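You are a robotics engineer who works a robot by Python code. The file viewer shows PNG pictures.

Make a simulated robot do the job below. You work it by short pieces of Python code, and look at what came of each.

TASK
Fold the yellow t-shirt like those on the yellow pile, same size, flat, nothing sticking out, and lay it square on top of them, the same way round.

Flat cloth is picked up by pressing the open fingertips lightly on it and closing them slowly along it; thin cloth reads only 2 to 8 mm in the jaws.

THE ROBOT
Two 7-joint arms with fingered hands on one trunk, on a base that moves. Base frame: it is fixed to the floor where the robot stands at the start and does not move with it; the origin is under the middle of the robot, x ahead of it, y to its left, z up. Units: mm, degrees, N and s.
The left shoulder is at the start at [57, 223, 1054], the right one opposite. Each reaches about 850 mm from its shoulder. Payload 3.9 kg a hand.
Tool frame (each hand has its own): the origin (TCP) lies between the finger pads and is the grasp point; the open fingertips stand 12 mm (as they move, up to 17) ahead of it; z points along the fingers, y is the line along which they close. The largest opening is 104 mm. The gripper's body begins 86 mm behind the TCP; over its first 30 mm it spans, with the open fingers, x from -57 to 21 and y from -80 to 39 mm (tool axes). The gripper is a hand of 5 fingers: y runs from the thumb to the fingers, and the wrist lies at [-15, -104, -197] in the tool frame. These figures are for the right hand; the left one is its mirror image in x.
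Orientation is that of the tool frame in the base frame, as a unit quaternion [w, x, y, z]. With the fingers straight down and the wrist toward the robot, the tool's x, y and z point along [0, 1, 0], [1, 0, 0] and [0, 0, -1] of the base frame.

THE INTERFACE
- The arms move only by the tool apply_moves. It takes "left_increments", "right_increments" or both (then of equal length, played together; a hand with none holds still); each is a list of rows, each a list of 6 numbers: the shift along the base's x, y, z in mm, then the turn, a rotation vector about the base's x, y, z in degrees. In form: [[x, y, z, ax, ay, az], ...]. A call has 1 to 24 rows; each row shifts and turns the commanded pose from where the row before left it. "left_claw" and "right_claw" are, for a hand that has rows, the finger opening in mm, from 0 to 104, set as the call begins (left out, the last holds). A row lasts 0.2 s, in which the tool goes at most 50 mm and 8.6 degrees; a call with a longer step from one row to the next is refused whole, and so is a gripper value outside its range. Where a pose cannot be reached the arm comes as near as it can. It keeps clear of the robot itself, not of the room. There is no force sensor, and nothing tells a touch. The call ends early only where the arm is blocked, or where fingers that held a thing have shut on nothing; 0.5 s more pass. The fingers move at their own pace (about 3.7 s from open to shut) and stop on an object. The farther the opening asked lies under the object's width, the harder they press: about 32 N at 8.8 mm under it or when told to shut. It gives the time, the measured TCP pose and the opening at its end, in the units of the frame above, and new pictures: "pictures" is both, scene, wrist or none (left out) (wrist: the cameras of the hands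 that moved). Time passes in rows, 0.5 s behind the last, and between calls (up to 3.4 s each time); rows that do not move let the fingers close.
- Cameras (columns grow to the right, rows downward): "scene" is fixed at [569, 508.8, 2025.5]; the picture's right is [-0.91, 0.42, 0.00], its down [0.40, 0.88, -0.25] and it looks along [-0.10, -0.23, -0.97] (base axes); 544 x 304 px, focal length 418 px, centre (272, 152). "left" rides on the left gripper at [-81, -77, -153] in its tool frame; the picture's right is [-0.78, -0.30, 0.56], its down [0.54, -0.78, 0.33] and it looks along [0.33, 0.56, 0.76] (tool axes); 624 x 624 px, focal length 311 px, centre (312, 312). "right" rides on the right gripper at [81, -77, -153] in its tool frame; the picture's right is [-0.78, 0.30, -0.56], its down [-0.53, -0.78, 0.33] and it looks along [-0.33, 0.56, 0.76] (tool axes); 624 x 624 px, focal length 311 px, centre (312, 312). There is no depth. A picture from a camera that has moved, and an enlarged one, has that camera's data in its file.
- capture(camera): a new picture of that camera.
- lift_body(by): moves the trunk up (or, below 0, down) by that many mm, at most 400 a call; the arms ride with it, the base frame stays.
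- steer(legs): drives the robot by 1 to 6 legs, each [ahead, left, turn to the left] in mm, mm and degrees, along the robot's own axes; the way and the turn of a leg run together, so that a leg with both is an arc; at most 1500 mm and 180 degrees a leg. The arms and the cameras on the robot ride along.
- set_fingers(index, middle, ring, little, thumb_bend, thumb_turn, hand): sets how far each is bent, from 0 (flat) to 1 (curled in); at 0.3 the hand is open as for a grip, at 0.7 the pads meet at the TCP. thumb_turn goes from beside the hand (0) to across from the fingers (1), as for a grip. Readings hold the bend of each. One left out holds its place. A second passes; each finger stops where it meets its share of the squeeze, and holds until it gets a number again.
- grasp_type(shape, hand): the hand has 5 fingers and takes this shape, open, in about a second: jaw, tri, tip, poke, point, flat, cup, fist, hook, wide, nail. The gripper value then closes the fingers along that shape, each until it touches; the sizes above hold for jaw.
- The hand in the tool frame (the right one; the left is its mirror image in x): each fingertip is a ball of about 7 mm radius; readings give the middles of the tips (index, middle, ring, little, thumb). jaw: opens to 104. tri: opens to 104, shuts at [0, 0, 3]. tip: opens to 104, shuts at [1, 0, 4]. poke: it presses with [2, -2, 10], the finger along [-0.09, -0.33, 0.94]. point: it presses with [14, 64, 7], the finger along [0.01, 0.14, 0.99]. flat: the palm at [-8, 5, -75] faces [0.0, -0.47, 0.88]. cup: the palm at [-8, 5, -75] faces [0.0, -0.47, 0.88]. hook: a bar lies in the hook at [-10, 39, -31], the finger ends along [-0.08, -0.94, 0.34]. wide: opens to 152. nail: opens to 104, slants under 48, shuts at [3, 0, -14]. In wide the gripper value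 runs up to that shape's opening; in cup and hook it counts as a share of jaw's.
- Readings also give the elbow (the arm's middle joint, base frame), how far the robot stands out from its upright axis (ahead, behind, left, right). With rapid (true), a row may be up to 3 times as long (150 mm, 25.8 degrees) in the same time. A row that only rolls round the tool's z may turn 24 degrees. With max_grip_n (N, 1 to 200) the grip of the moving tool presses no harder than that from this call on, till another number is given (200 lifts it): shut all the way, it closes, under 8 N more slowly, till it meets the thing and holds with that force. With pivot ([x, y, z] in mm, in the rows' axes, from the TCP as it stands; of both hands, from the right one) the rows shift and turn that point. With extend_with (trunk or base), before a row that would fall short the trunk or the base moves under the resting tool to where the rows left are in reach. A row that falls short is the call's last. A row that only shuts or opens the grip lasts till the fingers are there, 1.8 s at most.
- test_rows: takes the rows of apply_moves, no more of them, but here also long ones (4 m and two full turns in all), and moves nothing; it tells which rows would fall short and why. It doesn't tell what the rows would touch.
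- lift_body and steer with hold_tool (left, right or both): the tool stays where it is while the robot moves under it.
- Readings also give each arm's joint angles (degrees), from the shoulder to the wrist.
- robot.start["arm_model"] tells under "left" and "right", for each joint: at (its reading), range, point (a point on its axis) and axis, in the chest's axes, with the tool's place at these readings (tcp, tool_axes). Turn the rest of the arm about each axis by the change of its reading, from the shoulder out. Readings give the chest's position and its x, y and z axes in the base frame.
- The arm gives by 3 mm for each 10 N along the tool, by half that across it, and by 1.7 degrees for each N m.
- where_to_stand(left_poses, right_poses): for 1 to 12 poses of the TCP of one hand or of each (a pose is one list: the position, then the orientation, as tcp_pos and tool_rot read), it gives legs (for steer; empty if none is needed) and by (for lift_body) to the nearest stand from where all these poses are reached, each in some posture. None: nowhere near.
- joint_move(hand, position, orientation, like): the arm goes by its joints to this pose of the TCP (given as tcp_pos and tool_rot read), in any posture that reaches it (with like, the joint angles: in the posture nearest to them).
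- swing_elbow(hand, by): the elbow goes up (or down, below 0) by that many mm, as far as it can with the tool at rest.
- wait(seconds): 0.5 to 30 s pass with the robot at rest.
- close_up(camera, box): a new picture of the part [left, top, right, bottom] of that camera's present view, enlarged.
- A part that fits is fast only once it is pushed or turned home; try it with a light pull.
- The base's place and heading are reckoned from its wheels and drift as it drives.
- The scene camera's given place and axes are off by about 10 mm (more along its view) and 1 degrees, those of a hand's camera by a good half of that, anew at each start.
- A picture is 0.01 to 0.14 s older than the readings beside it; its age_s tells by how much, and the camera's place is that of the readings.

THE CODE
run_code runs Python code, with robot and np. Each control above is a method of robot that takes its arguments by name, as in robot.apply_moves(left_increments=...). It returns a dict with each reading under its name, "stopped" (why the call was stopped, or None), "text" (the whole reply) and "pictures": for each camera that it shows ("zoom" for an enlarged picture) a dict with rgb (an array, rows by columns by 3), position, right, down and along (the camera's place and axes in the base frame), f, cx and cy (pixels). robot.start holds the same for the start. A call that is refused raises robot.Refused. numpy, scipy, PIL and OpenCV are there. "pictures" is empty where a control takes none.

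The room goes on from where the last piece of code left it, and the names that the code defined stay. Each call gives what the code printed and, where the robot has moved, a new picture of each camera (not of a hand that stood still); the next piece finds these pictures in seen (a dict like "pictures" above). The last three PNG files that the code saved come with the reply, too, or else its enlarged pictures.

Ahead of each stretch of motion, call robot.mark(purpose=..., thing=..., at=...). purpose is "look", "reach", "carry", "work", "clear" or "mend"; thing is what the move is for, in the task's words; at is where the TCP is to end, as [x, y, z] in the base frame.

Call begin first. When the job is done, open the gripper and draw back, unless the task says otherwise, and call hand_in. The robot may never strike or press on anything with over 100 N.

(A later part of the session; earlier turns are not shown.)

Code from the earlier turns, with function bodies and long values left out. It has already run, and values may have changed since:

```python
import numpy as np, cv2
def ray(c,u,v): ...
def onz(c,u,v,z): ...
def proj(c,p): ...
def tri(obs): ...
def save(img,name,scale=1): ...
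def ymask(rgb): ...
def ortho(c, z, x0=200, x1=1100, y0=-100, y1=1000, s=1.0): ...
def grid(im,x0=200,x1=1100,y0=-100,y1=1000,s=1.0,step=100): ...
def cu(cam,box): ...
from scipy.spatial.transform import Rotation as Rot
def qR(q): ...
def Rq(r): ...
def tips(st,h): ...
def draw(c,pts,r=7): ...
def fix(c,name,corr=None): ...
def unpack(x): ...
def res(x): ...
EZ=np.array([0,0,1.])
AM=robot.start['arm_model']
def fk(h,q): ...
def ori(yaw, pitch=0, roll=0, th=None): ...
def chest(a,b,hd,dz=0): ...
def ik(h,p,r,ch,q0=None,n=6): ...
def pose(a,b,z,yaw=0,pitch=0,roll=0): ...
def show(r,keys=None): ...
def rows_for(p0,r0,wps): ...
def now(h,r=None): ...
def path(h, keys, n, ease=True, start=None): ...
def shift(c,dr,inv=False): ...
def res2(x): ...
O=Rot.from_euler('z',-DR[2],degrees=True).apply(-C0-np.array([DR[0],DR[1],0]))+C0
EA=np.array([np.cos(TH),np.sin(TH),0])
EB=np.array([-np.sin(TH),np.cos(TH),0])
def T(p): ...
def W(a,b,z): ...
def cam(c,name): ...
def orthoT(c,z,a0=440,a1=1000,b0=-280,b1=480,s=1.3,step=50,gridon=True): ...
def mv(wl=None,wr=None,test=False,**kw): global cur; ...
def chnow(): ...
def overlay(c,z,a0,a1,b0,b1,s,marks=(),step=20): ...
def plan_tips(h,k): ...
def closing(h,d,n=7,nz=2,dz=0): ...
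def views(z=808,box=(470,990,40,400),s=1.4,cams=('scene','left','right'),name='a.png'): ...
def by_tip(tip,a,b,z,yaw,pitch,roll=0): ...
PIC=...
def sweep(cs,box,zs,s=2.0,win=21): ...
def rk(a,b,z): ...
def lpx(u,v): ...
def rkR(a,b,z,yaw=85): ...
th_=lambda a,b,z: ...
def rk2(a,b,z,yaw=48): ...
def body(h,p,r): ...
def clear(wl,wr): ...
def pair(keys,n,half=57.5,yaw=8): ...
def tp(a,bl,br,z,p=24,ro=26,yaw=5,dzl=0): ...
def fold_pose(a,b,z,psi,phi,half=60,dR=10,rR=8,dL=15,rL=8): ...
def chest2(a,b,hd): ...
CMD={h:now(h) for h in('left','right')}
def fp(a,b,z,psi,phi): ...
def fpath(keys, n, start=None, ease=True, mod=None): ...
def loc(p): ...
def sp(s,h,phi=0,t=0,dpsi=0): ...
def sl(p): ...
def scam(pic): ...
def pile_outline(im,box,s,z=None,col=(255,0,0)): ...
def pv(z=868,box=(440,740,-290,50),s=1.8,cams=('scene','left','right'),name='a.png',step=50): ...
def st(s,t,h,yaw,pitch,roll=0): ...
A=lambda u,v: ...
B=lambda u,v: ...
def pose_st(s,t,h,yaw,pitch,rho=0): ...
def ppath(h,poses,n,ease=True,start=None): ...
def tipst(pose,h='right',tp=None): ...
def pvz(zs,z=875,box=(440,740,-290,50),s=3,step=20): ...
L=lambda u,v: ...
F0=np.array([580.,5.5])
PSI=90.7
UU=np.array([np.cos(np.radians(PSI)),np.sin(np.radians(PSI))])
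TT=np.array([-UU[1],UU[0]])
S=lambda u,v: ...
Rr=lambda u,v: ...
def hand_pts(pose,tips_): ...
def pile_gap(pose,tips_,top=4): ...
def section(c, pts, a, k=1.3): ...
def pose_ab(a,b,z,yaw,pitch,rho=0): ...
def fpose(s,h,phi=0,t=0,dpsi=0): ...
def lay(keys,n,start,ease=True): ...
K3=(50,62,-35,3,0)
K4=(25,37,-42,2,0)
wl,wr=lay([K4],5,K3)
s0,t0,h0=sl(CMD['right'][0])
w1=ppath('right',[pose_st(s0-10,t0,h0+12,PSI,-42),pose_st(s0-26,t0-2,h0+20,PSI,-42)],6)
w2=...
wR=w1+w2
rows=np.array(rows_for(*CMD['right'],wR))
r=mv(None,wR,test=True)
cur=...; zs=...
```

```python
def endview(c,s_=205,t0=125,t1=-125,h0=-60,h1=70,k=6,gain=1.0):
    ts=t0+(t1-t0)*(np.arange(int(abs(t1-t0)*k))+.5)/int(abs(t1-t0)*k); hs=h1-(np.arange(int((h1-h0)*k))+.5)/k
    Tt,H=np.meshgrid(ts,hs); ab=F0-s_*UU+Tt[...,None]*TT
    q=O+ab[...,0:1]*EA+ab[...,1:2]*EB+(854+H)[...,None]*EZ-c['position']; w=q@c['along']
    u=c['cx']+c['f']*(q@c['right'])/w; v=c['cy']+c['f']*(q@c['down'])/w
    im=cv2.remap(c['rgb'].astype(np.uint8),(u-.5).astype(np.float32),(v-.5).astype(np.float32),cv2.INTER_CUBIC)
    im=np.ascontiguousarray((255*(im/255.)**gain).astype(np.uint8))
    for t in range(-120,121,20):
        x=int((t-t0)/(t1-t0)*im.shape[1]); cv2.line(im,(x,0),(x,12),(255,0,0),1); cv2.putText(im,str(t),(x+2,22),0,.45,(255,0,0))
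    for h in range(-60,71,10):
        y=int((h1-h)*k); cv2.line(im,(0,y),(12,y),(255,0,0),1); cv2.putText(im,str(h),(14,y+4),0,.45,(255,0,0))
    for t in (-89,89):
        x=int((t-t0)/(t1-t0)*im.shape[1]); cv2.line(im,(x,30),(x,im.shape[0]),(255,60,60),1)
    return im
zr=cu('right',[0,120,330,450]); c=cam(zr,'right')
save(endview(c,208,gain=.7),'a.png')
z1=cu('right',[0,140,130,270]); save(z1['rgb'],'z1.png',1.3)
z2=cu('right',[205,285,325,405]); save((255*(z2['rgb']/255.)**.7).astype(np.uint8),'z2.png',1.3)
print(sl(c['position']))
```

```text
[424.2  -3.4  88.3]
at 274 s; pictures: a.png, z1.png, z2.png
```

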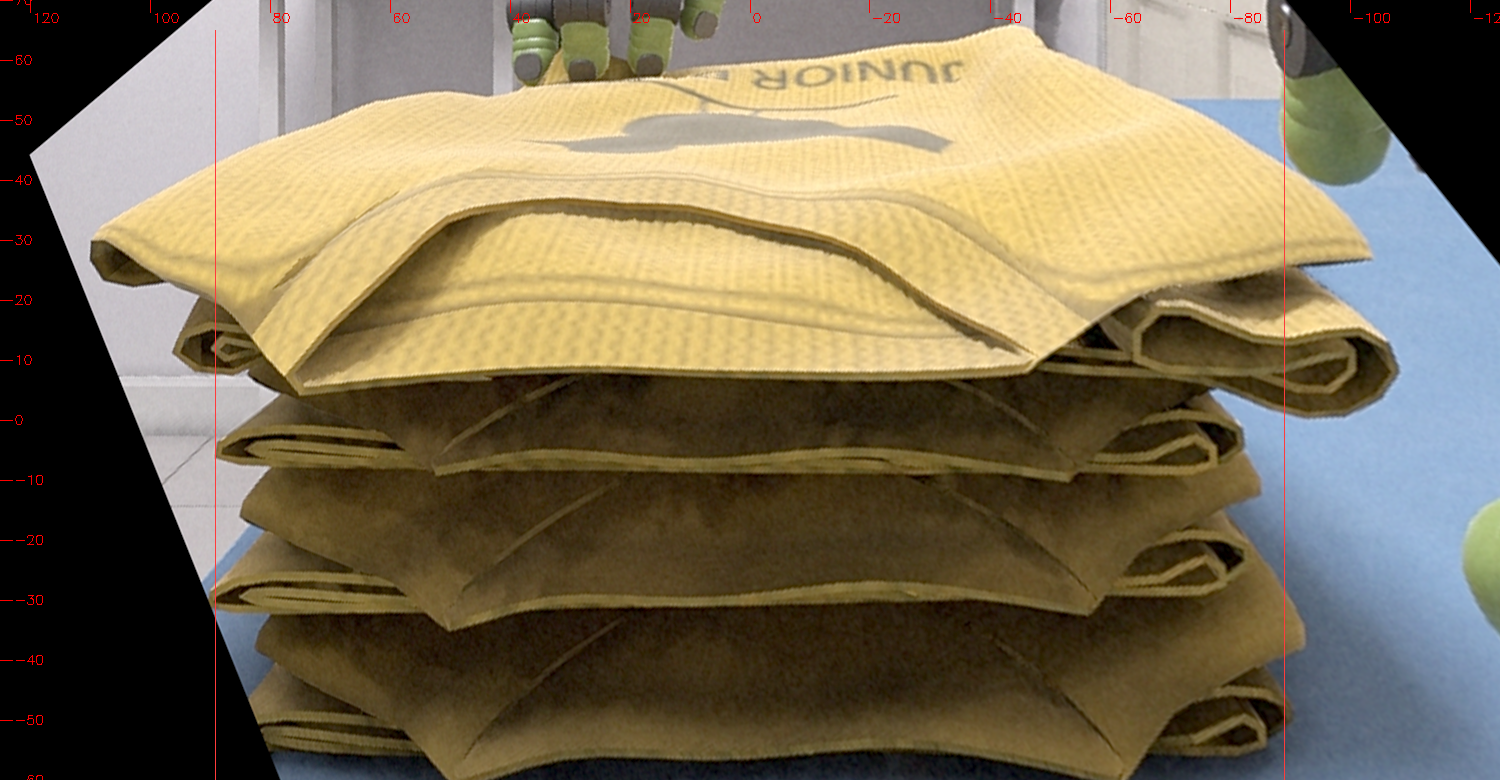

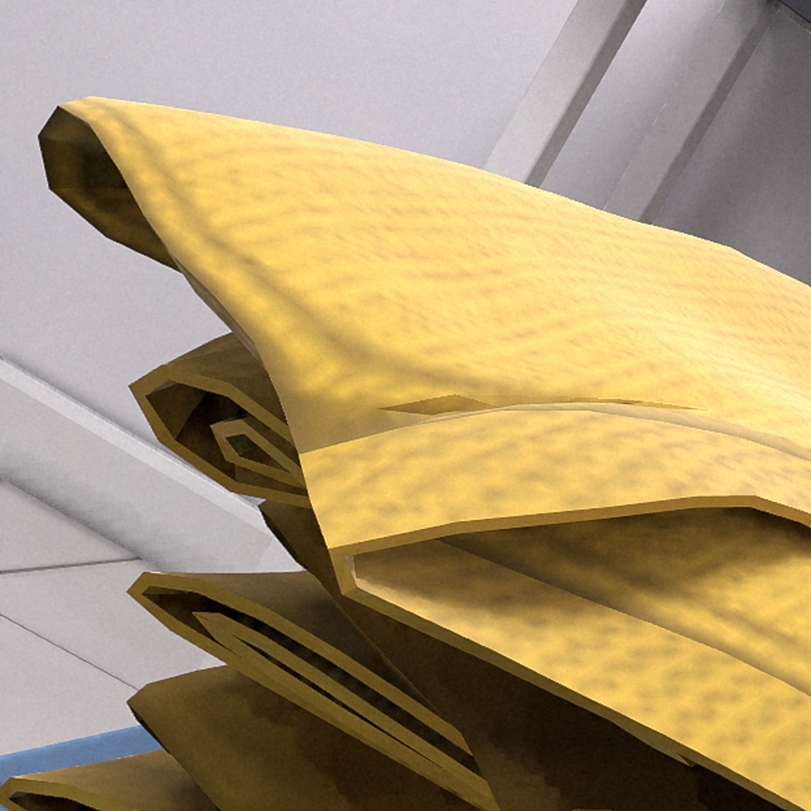

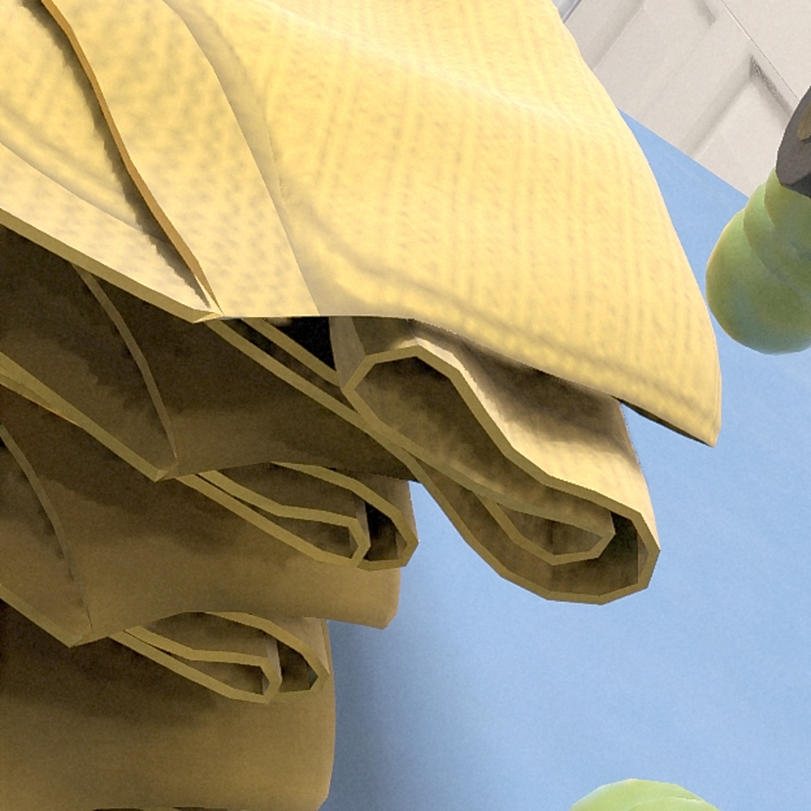

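```python
ch=chnow() if chnow.__code__.co_argcount==0 else chnow(cur)
MIDR=np.array([-10.7,28.6,3.6]); MIDL=MIDR*[-1,1,1]
def by_pt(q,s,t,h,yaw,pitch,rho=0):
    p,r=pose_st(s,t,h,yaw,pitch,rho); return p-r.apply(q),r
qR=np.array(cur['right_joint angles']); qL=np.array(cur['left_joint angles'])
for yaw in (0,10,25):
    for pitch in (-42,-52):
        for t in (-120,-76):
            p,r=by_pt(MIDR,185,t,24,yaw,pitch); q,e,el=ik('right',p,r,ch,np.array([67,20,-87,103,67,-95,-90.]))
            print('R',yaw,pitch,t,np.round(q),round(e,1),np.round(el))
for yaw in (-185,-170,-155):
    for pitch in (-42,-52):
        for t in (124,76):
            p,r=by_pt(MIDL,185,t,24,yaw,pitch); q,e,el=ik('left',p,r,ch,np.array([83,5,-93,118,58,-49,-60.]))
            print('L',yaw,pitch,t,np.round(q),round(e,1),np.round(el))
print(np.array(AM['left']['range']))
```

```text
R 0 -42 -120 [ 56.  43. -63.  97.  70. -98.  47.] 0.0 [ 518. -390. 1100.]
R 0 -42 -76 [ 51.  48. -60. 107.  69. -99.  52.] 0.0 [ 492. -408. 1092.]
R 0 -52 -120 [ 65.  40. -74.  85.  81. -99.  44.] 0.0 [ 545. -374. 1125.]
R 0 -52 -76 [ 63.  46. -75.  97.  82. -97.  50.] 0.0 [ 523. -399. 1126.]
R 10 -42 -120 [ 58.  43. -66.  97.  70. -97.  38.] 0.0 [ 522. -389. 1106.]
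R 10 -42 -76 [ 59.  49. -71. 107.  73. -94.  45.] 0.0 [ 504. -413. 1120.]
R 10 -52 -120 [ 74.  40. -87.  86.  86. -93.  36.] 0.0 [ 559. -372. 1157.]
R 10 -52 -76 [ 71.  45. -86.  97.  85. -93.  42.] 0.0 [ 538. -395. 1153.]
R 25 -42 -120 [ 62.  43. -71.  97.  72. -95.  26.] 0.0 [ 529. -388. 1118.]
R 25 -42 -76 [ 58.  48. -70. 108.  71. -96.  31.] 0.0 [ 507. -407. 1114.]
R 25 -52 -120 [ 73.  38. -86.  87.  82. -96.  24.] 0.0 [ 563. -364. 1152.]
R 25 -52 -76 [ 73.  43. -90.  98.  84. -94.  31.] 0.0 [ 547. -387. 1159.]
L -185 -42 124 [  47.  -21.  -90.   97.   44. -104.  -77.] 26.2 [ 521.  133. 1029.]
L -185 -42 76 [ 56. -21. -90.  90.  52. -99. -79.] 16.9 [ 550.  132. 1064.]
L -185 -52 124 [  32.  -21.  -90.  100.   18. -112.  -86.] 29.5 [461. 133. 980.]
L -185 -52 76 [  45.  -21.  -90.   95.   32. -107.  -82.] 20.4 [ 516.  133. 1024.]
L -170 -42 124 [  48.  -21.  -90.   96.   45. -104.  -62.] 32.0 [ 525.  133. 1032.]
L -170 -42 76 [ 56. -21. -90.  90.  53. -99. -64.] 22.8 [ 552.  132. 1067.]
L -170 -52 124 [  33.  -21.  -90.  100.   21. -113.  -71.] 42.5 [467. 133. 984.]
L -170 -52 76 [  47.  -21.  -90.   94.   34. -107.  -67.] 33.4 [ 521.  133. 1029.]
L -155 -42 124 [  49.  -21.  -90.   95.   48. -103.  -47.] 36.9 [ 530.  133. 1038.]
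L -155 -42 76 [ 57. -21. -90.  89.  54. -98. -50.] 27.9 [ 555.  132. 1072.]
L -155 -52 124 [  37.  -21.  -90.   99.   27. -112.  -54.] 54.4 [484. 133. 996.]
L -155 -52 76 [  49.  -21.  -90.   93.   39. -106.  -52.] 45.0 [ 531.  133. 1039.]
[[ -66.  170.]
 [ -23.  147.]
 [-147.  147.]
 [   2.  144.]
 [-164.  164.]
 [-115.  115.]
 [-172.  172.]]
at 274 s; pictures: none, as the robot has not moved
```

```python
SO=by_pt(MIDR,183,-128,25,9,-50)
wR=ppath('right',[pose_st(255,-118,85,66,12),pose_st(205,-140,78,30,-30),SO],22)
rows=np.array(rows_for(*CMD['right'],wR)); print(np.round(np.linalg.norm(rows[:,:3],axis=1)),np.round(np.linalg.norm(rows[:,3:],axis=1),1))
IN=by_pt(MIDR,187,-76,24,9,-50)
r=mv(None,wR+[IN],test=True)
TP=[[5.9,28.9,3.7],[-10.7,28.6,3.6],[-26.5,28.5,-0.2],[-43.0,31.3,-11.8],[-0.1,-29.9,3.3]]
for w in wR[::3]+[IN]: print([list(np.round(x).astype(int)) for x in tipst(w,tp=TP)].__repr__().replace('np.int64',''), np.round(sl(w[0]+w[1].apply([-30,62,-45]))))
print(clear([CMD['left']]*len(wR),wR))
```

```text
[ 6.  8.  9.  9.  9.  8.  7.  5.  6.  7.  8.  8.  8.  7.  6.  5.  6.  9.
 10. 10.  9.  7.] [3.2 3.9 4.5 5.1 5.6 6.  6.4 6.6 6.8 7.  7.1 7.1 7.  6.8 6.6 6.3 6.  5.6
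 5.1 4.5 3.9 3.2]
every row is in reach
[[(244), (-84), (60)], [(245), (-101), (60)], [(248), (-117), (63)], [(254), (-133), (73)], [(288), (-88), (21)]] [ 254. -120.  118.]
[[(238), (-102), (77)], [(242), (-118), (77)], [(247), (-133), (79)], [(253), (-149), (90)], [(289), (-97), (47)]] [ 242. -139.  135.]
[[(230), (-120), (88)], [(236), (-136), (88)], [(243), (-150), (92)], [(250), (-166), (103)], [(284), (-105), (72)]] [ 227. -161.  144.]
[[(216), (-135), (82)], [(225), (-148), (81)], [(234), (-161), (84)], [(242), (-177), (95)], [(268), (-107), (81)]] [ 210. -184.  129.]
[[(199), (-149), (71)], [(211), (-160), (70)], [(223), (-171), (73)], [(231), (-186), (83)], [(242), (-111), (87)]] [ 197. -207.  107.]
[[(188), (-158), (60)], [(203), (-165), (60)], [(216), (-174), (64)], [(226), (-190), (72)], [(218), (-116), (90)]] [ 194. -221.   85.]
[[(177), (-145), (42)], [(193), (-149), (42)], [(207), (-156), (45)], [(220), (-170), (51)], [(196), (-105), (82)]] [ 195. -210.   56.]
[[(167), (-126), (25)], [(183), (-128), (25)], [(198), (-133), (28)], [(213), (-146), (33)], [(178), (-90), (70)]] [ 194. -189.   31.]
[[(171), (-74), (24)], [(187), (-76), (24)], [(202), (-81), (26)], [(217), (-94), (32)], [(182), (-38), (69)]] [ 198. -137.   30.]
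[215. 216. 217. 218. 220. 221. 222. 221. 219. 218. 217. 215. 207. 197.
 191. 189. 192. 192. 184. 175. 167. 161.]
at 274 s; pictures: scene
```

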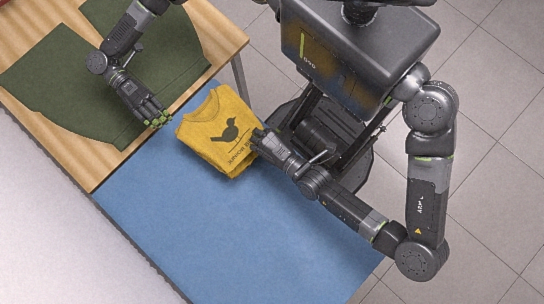

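```python
E0=zr; cE0=cam(zr,'right')
robot.mark(purpose='reach',thing='far side fold of the yellow t-shirt',at=[float(x) for x in np.round(SO[0])])
cur=mv(None,wR,right_claw=45,pictures='both'); PIC.update(cur['pictures'])
zr=cu('right',[130,210,400,480]); save(zr['rgb'],'zr.png',1.5)
zs=cu('scene',[155,100,225,170]); save(zs['rgb'],'zs.png',2)
print(sl(cam(zr,'right')['position']))
```

```text
t 279.8 stopped None
Traceback (most recent call last):
  File "code147", line 4, in <module>
    cur=mv(None,wR,right_claw=45,pictures='both'); PIC.update(cur['pictures'])
  File "code20", line 32, in mv
    p,r=now(h)
        ~~~^^^
  File "code18", line 10, in now
    r=r or cur; return np.array(r[h+'_tcp_pos']),qR(r[h+'_tool_rot'])
                                                 ~~^^^^^^^^^^^^^^^^^^
TypeError: 'numpy.ndarray' object is not callable
at 280 s; pictures: scene, right
```

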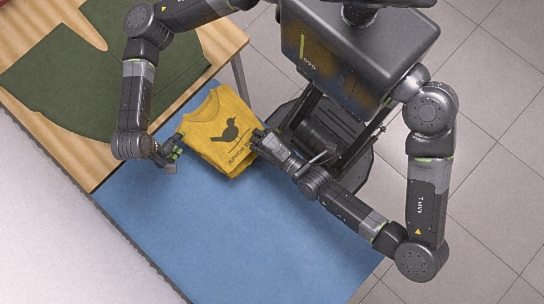

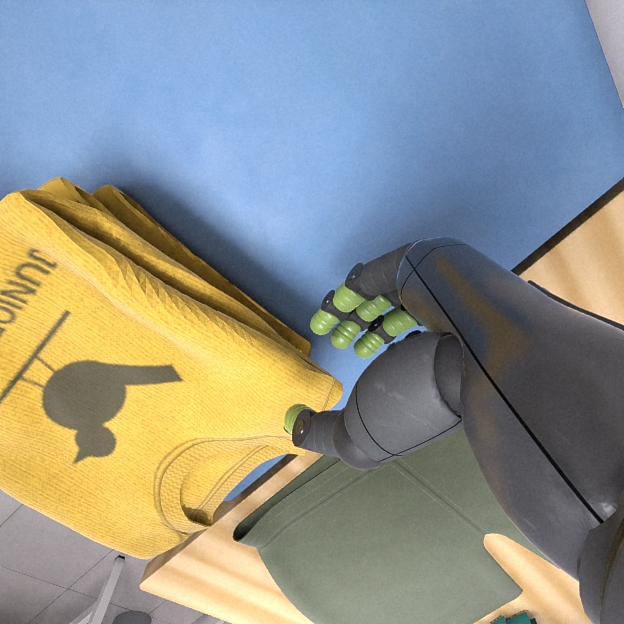

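```python
def qR(q): return Rot.from_quat([q[1],q[2],q[3],q[0]])
p,r=now('right'); print(sl(p),sl(CMD['right'][0]),np.degrees((r*CMD['right'][1].inv()).magnitude()),cur['right_joint angles'])
PIC.update(cur['pictures'])
zr=cu('right',[170,240,390,460]); save(zr['rgb'],'zr.png',1.6)
zs=cu('scene',[155,100,225,170]); save(zs['rgb'],'zs.png',2)
cr=cam(zr,'right'); print(sl(cr['position'])); print(tipst(now('right')))
```

```text
[ 173.7 -111.7   48.9] [ 174.7 -111.    49.2] 0.4788012845078319 [60.7, 38.0, -66.6, 86.6, 73.9, -102.9, 35.1]
[  83.9 -162.2  202.2]
[array([ 166.7, -125.7,   24.5]), array([ 182.3, -128.9,   24.5]), array([ 198.9, -135.6,   25.3]), array([ 211.7, -147.3,   32. ]), array([177.5, -90.6,  70.5])]
at 280 s; pictures: zr.png, zs.png
```

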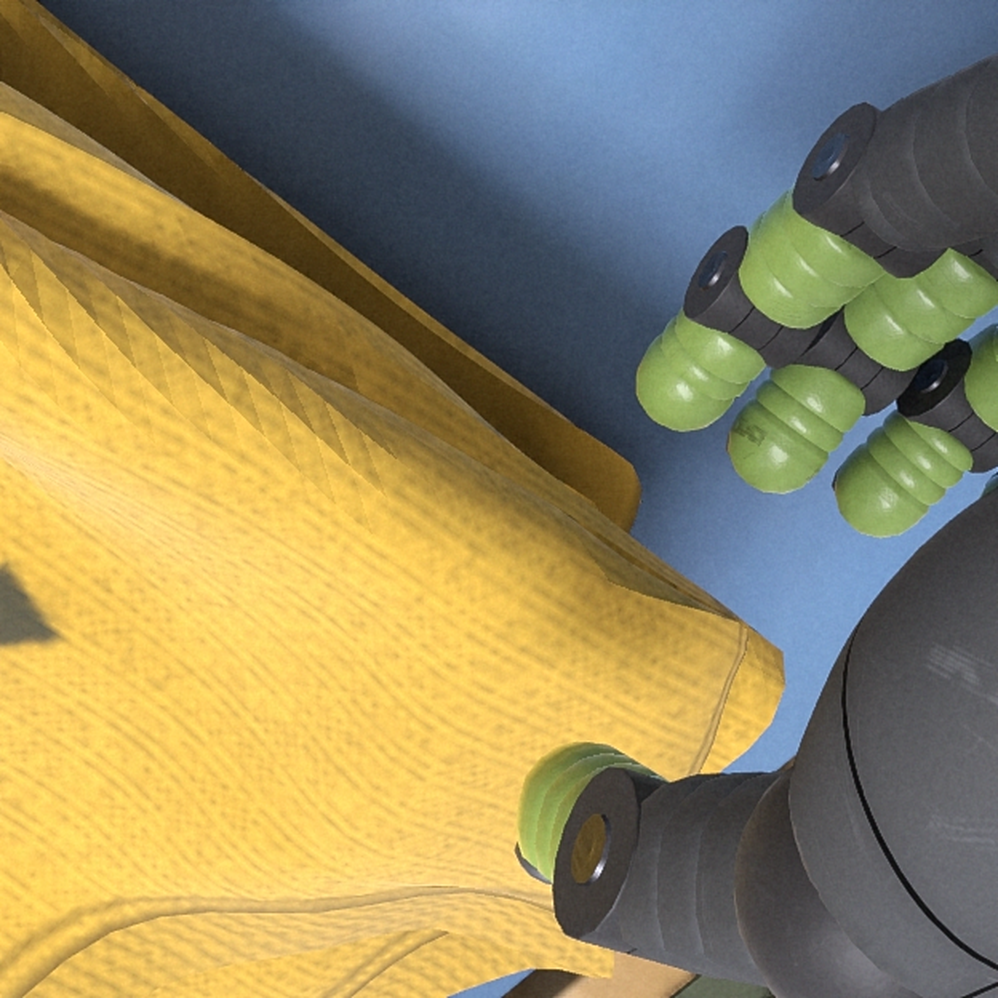

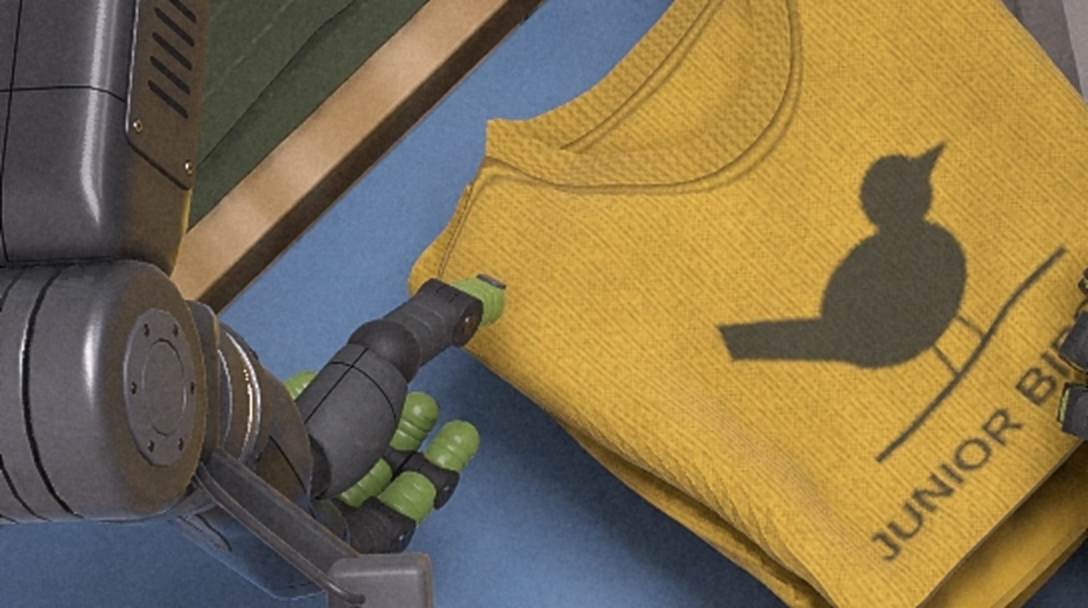

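```python
def sec_s(c,pts,s_,k=1.):
    P=np.array(pts,float)/k; out=[]
    for i in range(len(P)-1):
        for w in np.linspace(0,1,12):
            u,v=P[i]*(1-w)+P[i+1]*w; o,d=ray(c,u,v)
            def f(p): q=T(p); e=q[:2]-F0; return np.array([-e@UU,e@TT,q[2]-854])
            o_=f(o); d_=f(o+d)-o_; lam=(s_-o_[0])/d_[0]
            if lam>0: out.append((o_+lam*d_)[1:])
    return np.array(out)
def plot_secs(curves,ss,t0,t1,h0=-10,h1=55,k=7):
    wd=int(abs(t1-t0)*k); im=np.full((int((h1-h0)*k),wd*len(ss),3),255,np.uint8); sg=np.sign(t1-t0)
    for j,s_ in enumerate(ss):
        f=lambda q:(int(j*wd+(q[0]-t0)*sg*k),int((h1-q[1])*k))
        for t in range(min(t0,t1),max(t0,t1)+1,10): cv2.line(im,f((t,h0)),f((t,h1)),(220,220,220),1); cv2.putText(im,str(t),f((t,h1-2)),0,.35,(0,0,0))
        for h in range(h0,h1,10): cv2.line(im,f((t0,h)),f((t1,h)),(220,220,220),1); cv2.putText(im,str(h),f((t0,h)),0,.35,(0,0,0))
        cv2.putText(im,'s=%d'%s_,f((t0+sg*5,h1-6)),0,.5,(0,0,0))
        for c,pts,kk,col in curves:
            Q=sec_s(c,pts,s_,kk)
            if len(Q):
                m=(Q[:,0]>min(t0,t1))&(Q[:,0]<max(t0,t1))&(Q[:,1]>h0)&(Q[:,1]<h1)
                for i in range(len(Q)-1):
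                    if m[i] and m[i+1]: cv2.line(im,f(Q[i]),f(Q[i+1]),col,2)
    return im
cs=scam(zs)
def ev(x,y):   # end-view pixel -> pixel of its source picture
    t=125-x/6; h=70-y/6; p=F0-208*UU+t*TT; return tuple(proj(cE0,W(p[0],p[1],854+h)))
curves=[(cr,[(0,210),(150,292),(330,375),(430,435),(540,500),(620,565),(700,607),(745,625)],1.6,(255,0,0)),
 (cr,[(0,82),(165,190),(340,300),(430,365),(520,455),(640,545),(745,625),(783,655)],1.6,(0,0,255)),
 (cs,[(412,290),(465,348),(560,420),(640,468),(720,520),(790,590)],2,(255,150,0)),
 (cs,[(560,425),(620,480),(700,535),(790,605)],2,(0,200,255)),
 (cE0,[ev(*q) for q in ((1370,255),(1345,205),(1285,158),(1200,110),(1130,78),(1050,45))],1,(200,0,200)),
 (cE0,[ev(*q) for q in ((1398,365),(1385,335),(1345,295),(1300,268))],1,(0,160,0))]
save(plot_secs(curves,(140,165,182,196),-60,-120),'a.png')
print(sl(tri([(cr,745/1.6,625/1.6),(cE0,*ev(1370,257))])[0]),sl(tri([(cr,783/1.6,660/1.6),(cE0,*ev(1398,365))])[0]))
```

```text
[ 201.2 -106.    25.3] [ 219.1 -102.    13.3]
at 280 s; pictures: a.png
```

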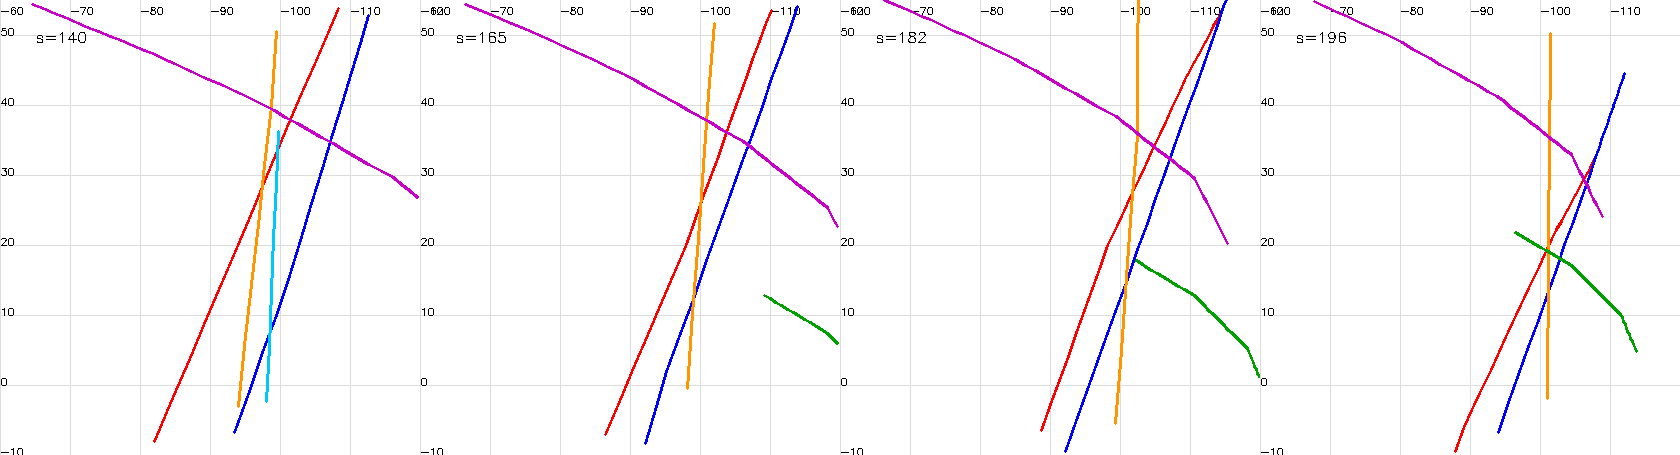

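```python
IN=by_pt(MIDR,183,-72,24,11,-50)
wR=ppath('right',[by_pt(MIDR,182,-108,22.5,11,-50),IN],10)
robot.mark(purpose='work',thing='far side fold of the yellow t-shirt',at=[float(x) for x in np.round(IN[0])])
cur=mv(None,wR,pictures='both'); PIC.update(cur['pictures'])
zr=cu('right',[150,220,410,480]); save(zr['rgb'],'zr.png',1.5)
zs=cu('scene',[160,78,270,188]); save(zs['rgb'],'zs.png',2); save(pvz(zs,z=882,box=(440,720,-260,40),s=3),'a.png')
```

```text
t 282.2 stopped None
right T [ 637.5 -168.2  902.5] err [0.7 0.9 0.3] rot [ 0.2 -0.4  0. ] gap 43.7 q [  56.   44.  -66.  101.   75. -103.   41.] elbow [ 516. -390. 1101.]
   tips [[4.9, 28.3, 4.4], [-11.0, 28.8, 3.8], [-28.4, 30.9, 0.2], [-42.8, 32.1, -11.5], [-0.7, -30.3, 2.4]] bend [0.53, 0.53, 0.53, 0.53, 0.54, 1.0]
at 282 s; pictures: scene, right, zr.png, zs.png, a.png
```

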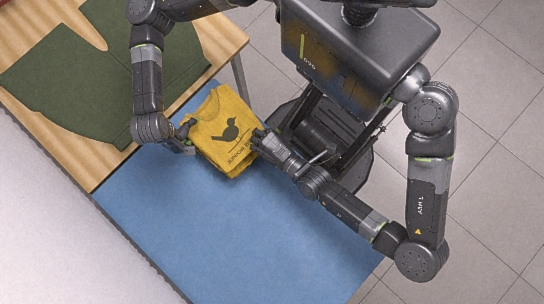

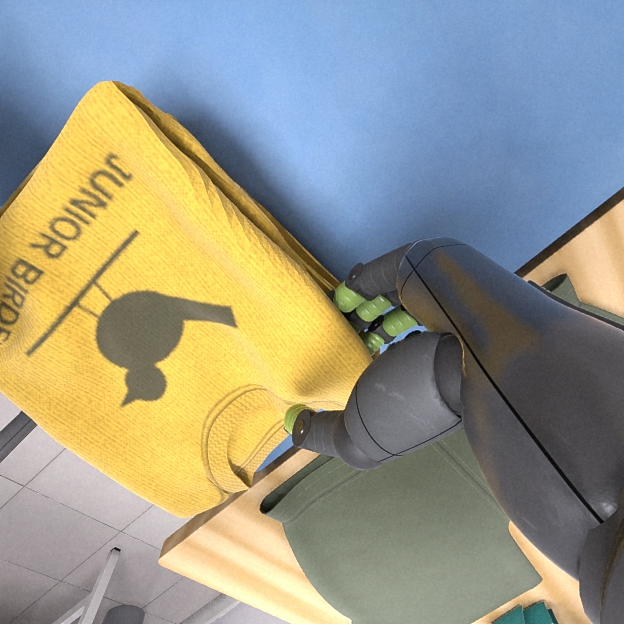

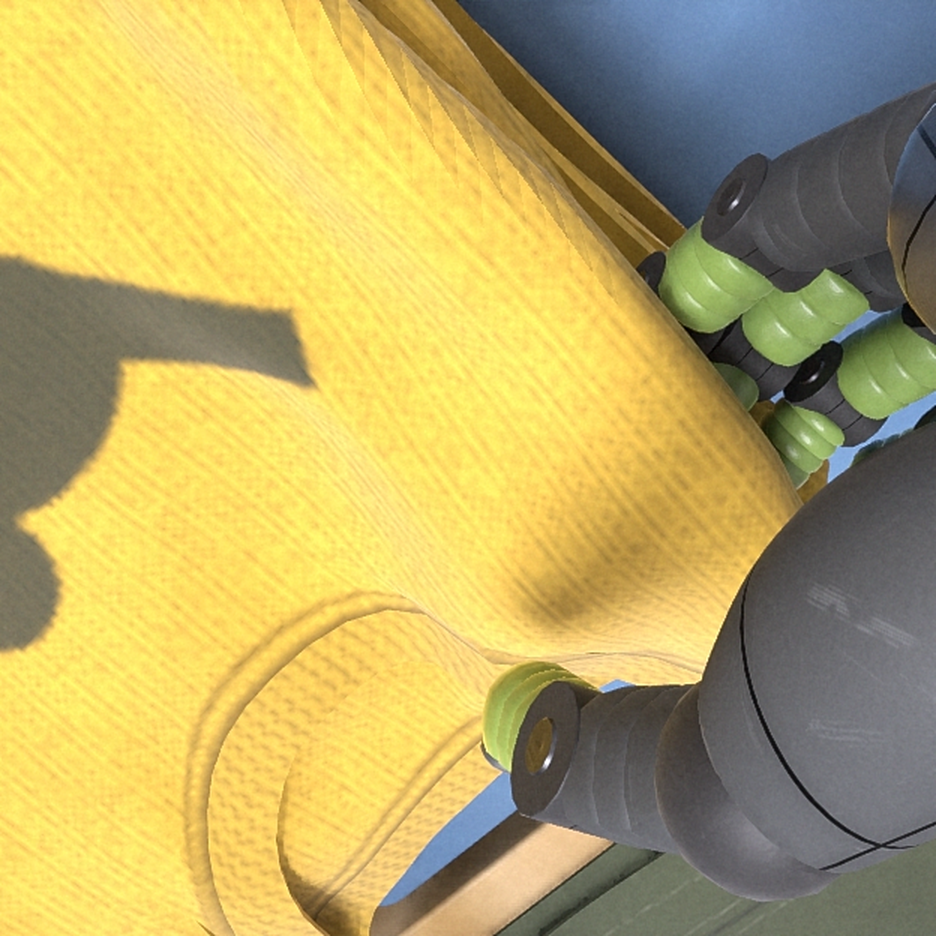

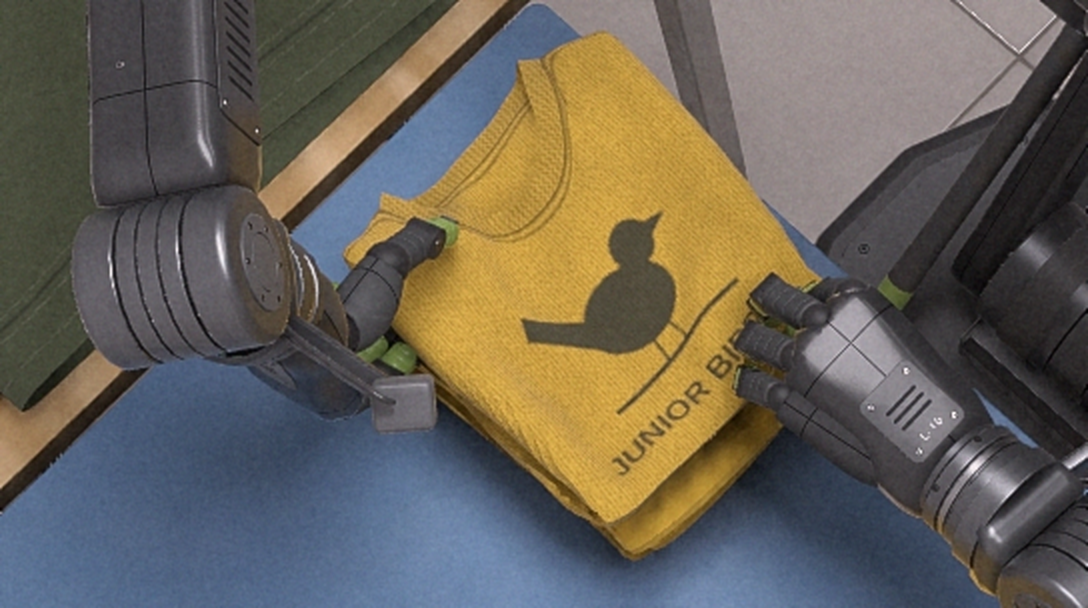

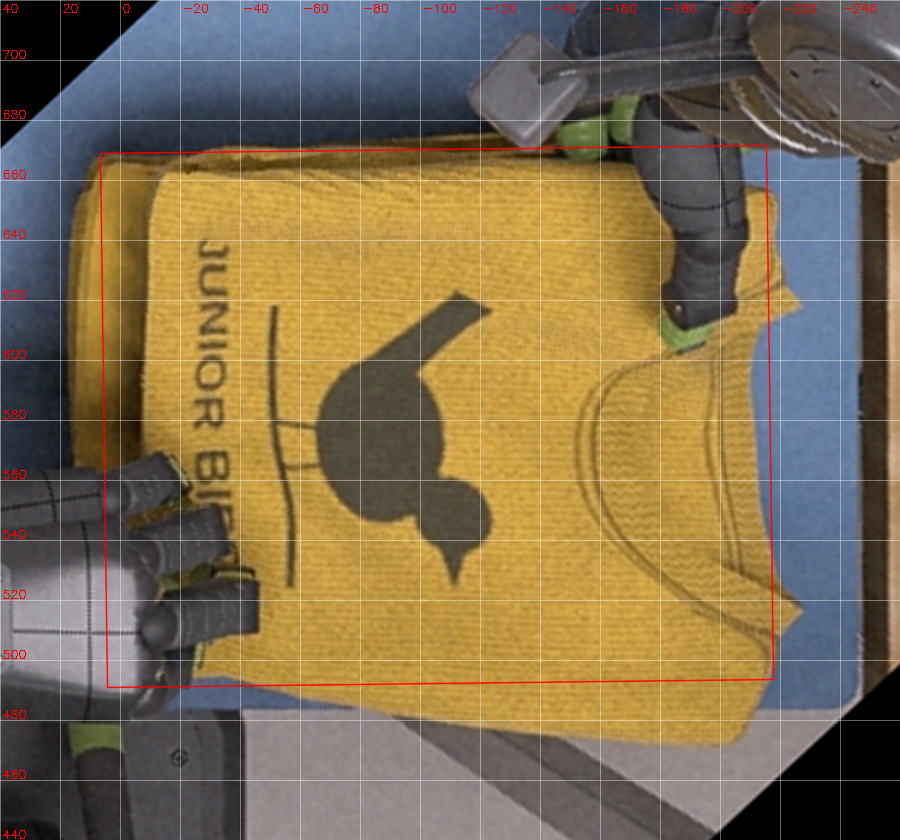

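```python
dv=W(*(F0+12*UU),0)-W(*F0,0)
wL=ppath('left',[(CMD['left'][0]+dv,CMD['left'][1])],4); wR=ppath('right',[(CMD['right'][0]+dv*1.08+EZ*1,CMD['right'][1])],4)
robot.mark(purpose='carry',thing='yellow t-shirt',at=[float(x) for x in np.round(wL[-1][0])])
cur=mv(wL,wR,pictures='both'); PIC.update(cur['pictures'])
zs=cu('scene',[160,78,270,188]); save(pvz(zs,z=882,box=(440,720,-260,40),s=3),'a.png')
zl=cu('left',[230,230,430,430]); save(zl['rgb'],'zl.png',1.3)
```

```text
t 283.6 stopped None
left T [519.   -7.9 890.4] err [ 0.4  0.3 -0.6] rot [0.1 0.2 0. ] gap 0.0 q [  53.   44. -104.  119.   26.    7.   18.] elbow [ 502.  483. 1077.]
   tips [[-7.1, 1.0, 3.8], [9.6, 8.1, 6.5], [27.9, 0.3, -0.1], [42.0, 2.5, -12.0], [4.0, -6.0, 3.1]] bend [0.71, 0.68, 0.72, 0.72, 0.7, 1.0]
right T [ 637.6 -154.9  902.5] err [ 0.9  1.2 -0.7] rot [ 0.1 -0.3  0. ] gap 43.7 q [  56.   42.  -66.  101.   74. -104.   43.] elbow [ 522. -382. 1098.]
   tips [[4.9, 28.3, 4.4], [-11.0, 28.8, 3.8], [-28.4, 30.9, 0.2], [-42.8, 32.1, -11.5], [-0.7, -30.3, 2.4]] bend [0.53, 0.53, 0.53, 0.53, 0.54, 1.0]
at 284 s; pictures: scene, right, left, a.png, zl.png
```

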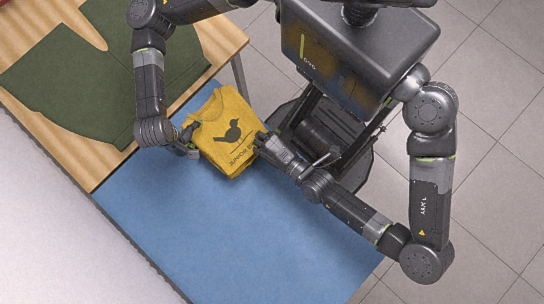

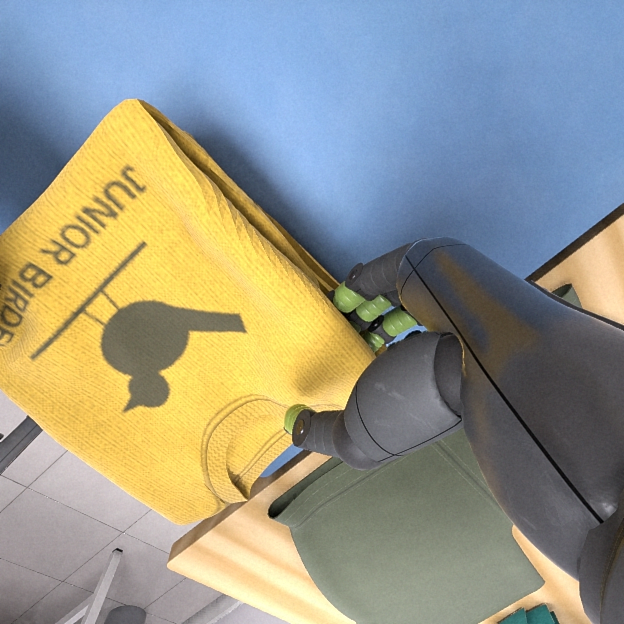

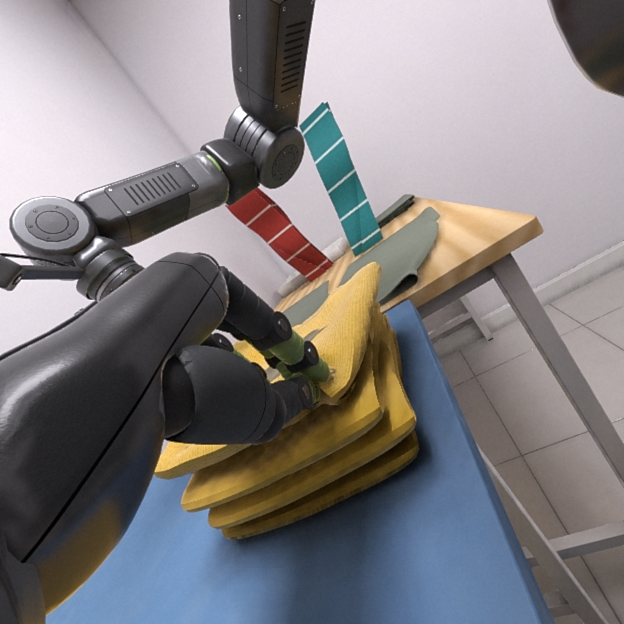

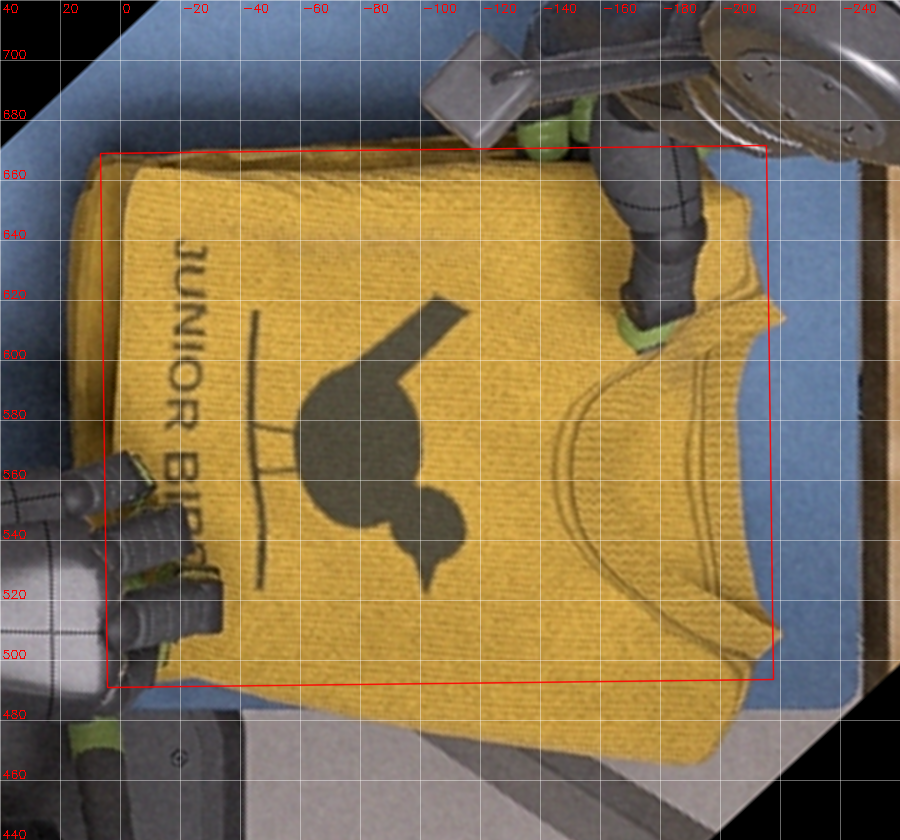

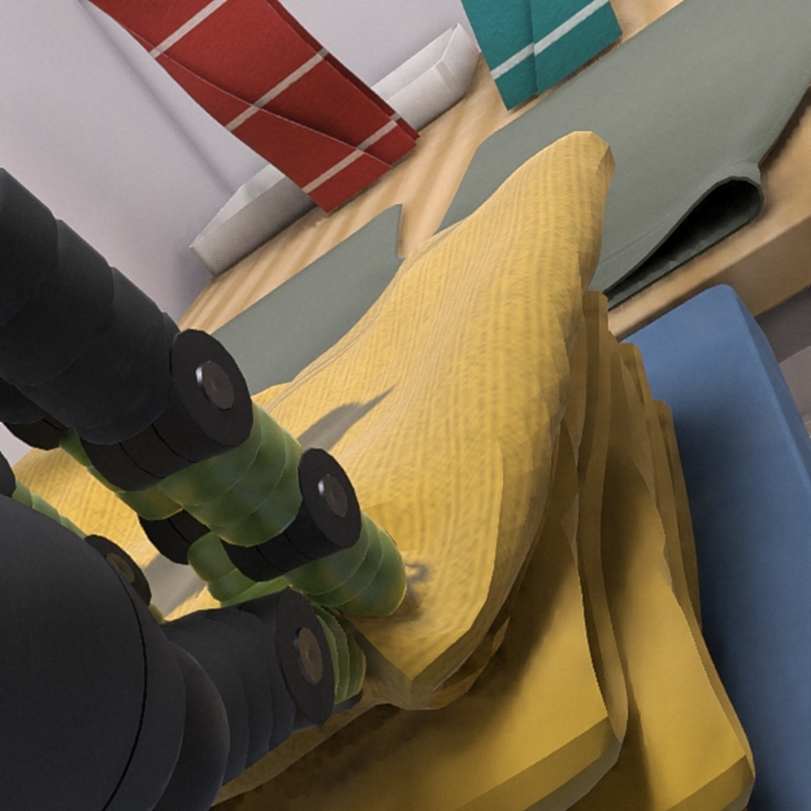

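```python
wR=ppath('right',[by_pt(MIDR,180,-74,28,11,-50),by_pt(MIDR,235,-88,30,11,-50),by_pt(MIDR,258,-96,44,14,-46)],8)
r=mv(None,wR,test=True)
robot.mark(purpose='clear',thing='far side fold of the yellow t-shirt',at=[float(x) for x in np.round(wR[-1][0])])
cur=mv(None,wR,pictures='both'); PIC.update(cur['pictures'])
zs=cu('scene',[160,78,270,188]); save(zs['rgb'],'zs.png',2); save(pvz(zs,z=882,box=(440,720,-260,40),s=3),'a.png')
zr=cu('right',[40,200,340,500]); save(zr['rgb'],'zr.png',1.5)
```

```text
every row is in reach
t 285.5 stopped None
right T [ 659.8 -244.6  920.8] err [ 0.1  0.5 -0.3] rot [ 0.1 -0.3  0.2] gap 43.7 q [  58.   53.  -64.   99.   75. -100.   27.] elbow [ 489. -426. 1129.]
   tips [[4.9, 28.3, 4.4], [-11.0, 28.8, 3.8], [-28.4, 30.9, 0.2], [-42.8, 32.1, -11.5], [-0.7, -30.3, 2.4]] bend [0.53, 0.53, 0.53, 0.53, 0.54, 1.0]
at 285 s; pictures: scene, right, zs.png, a.png, zr.png
```

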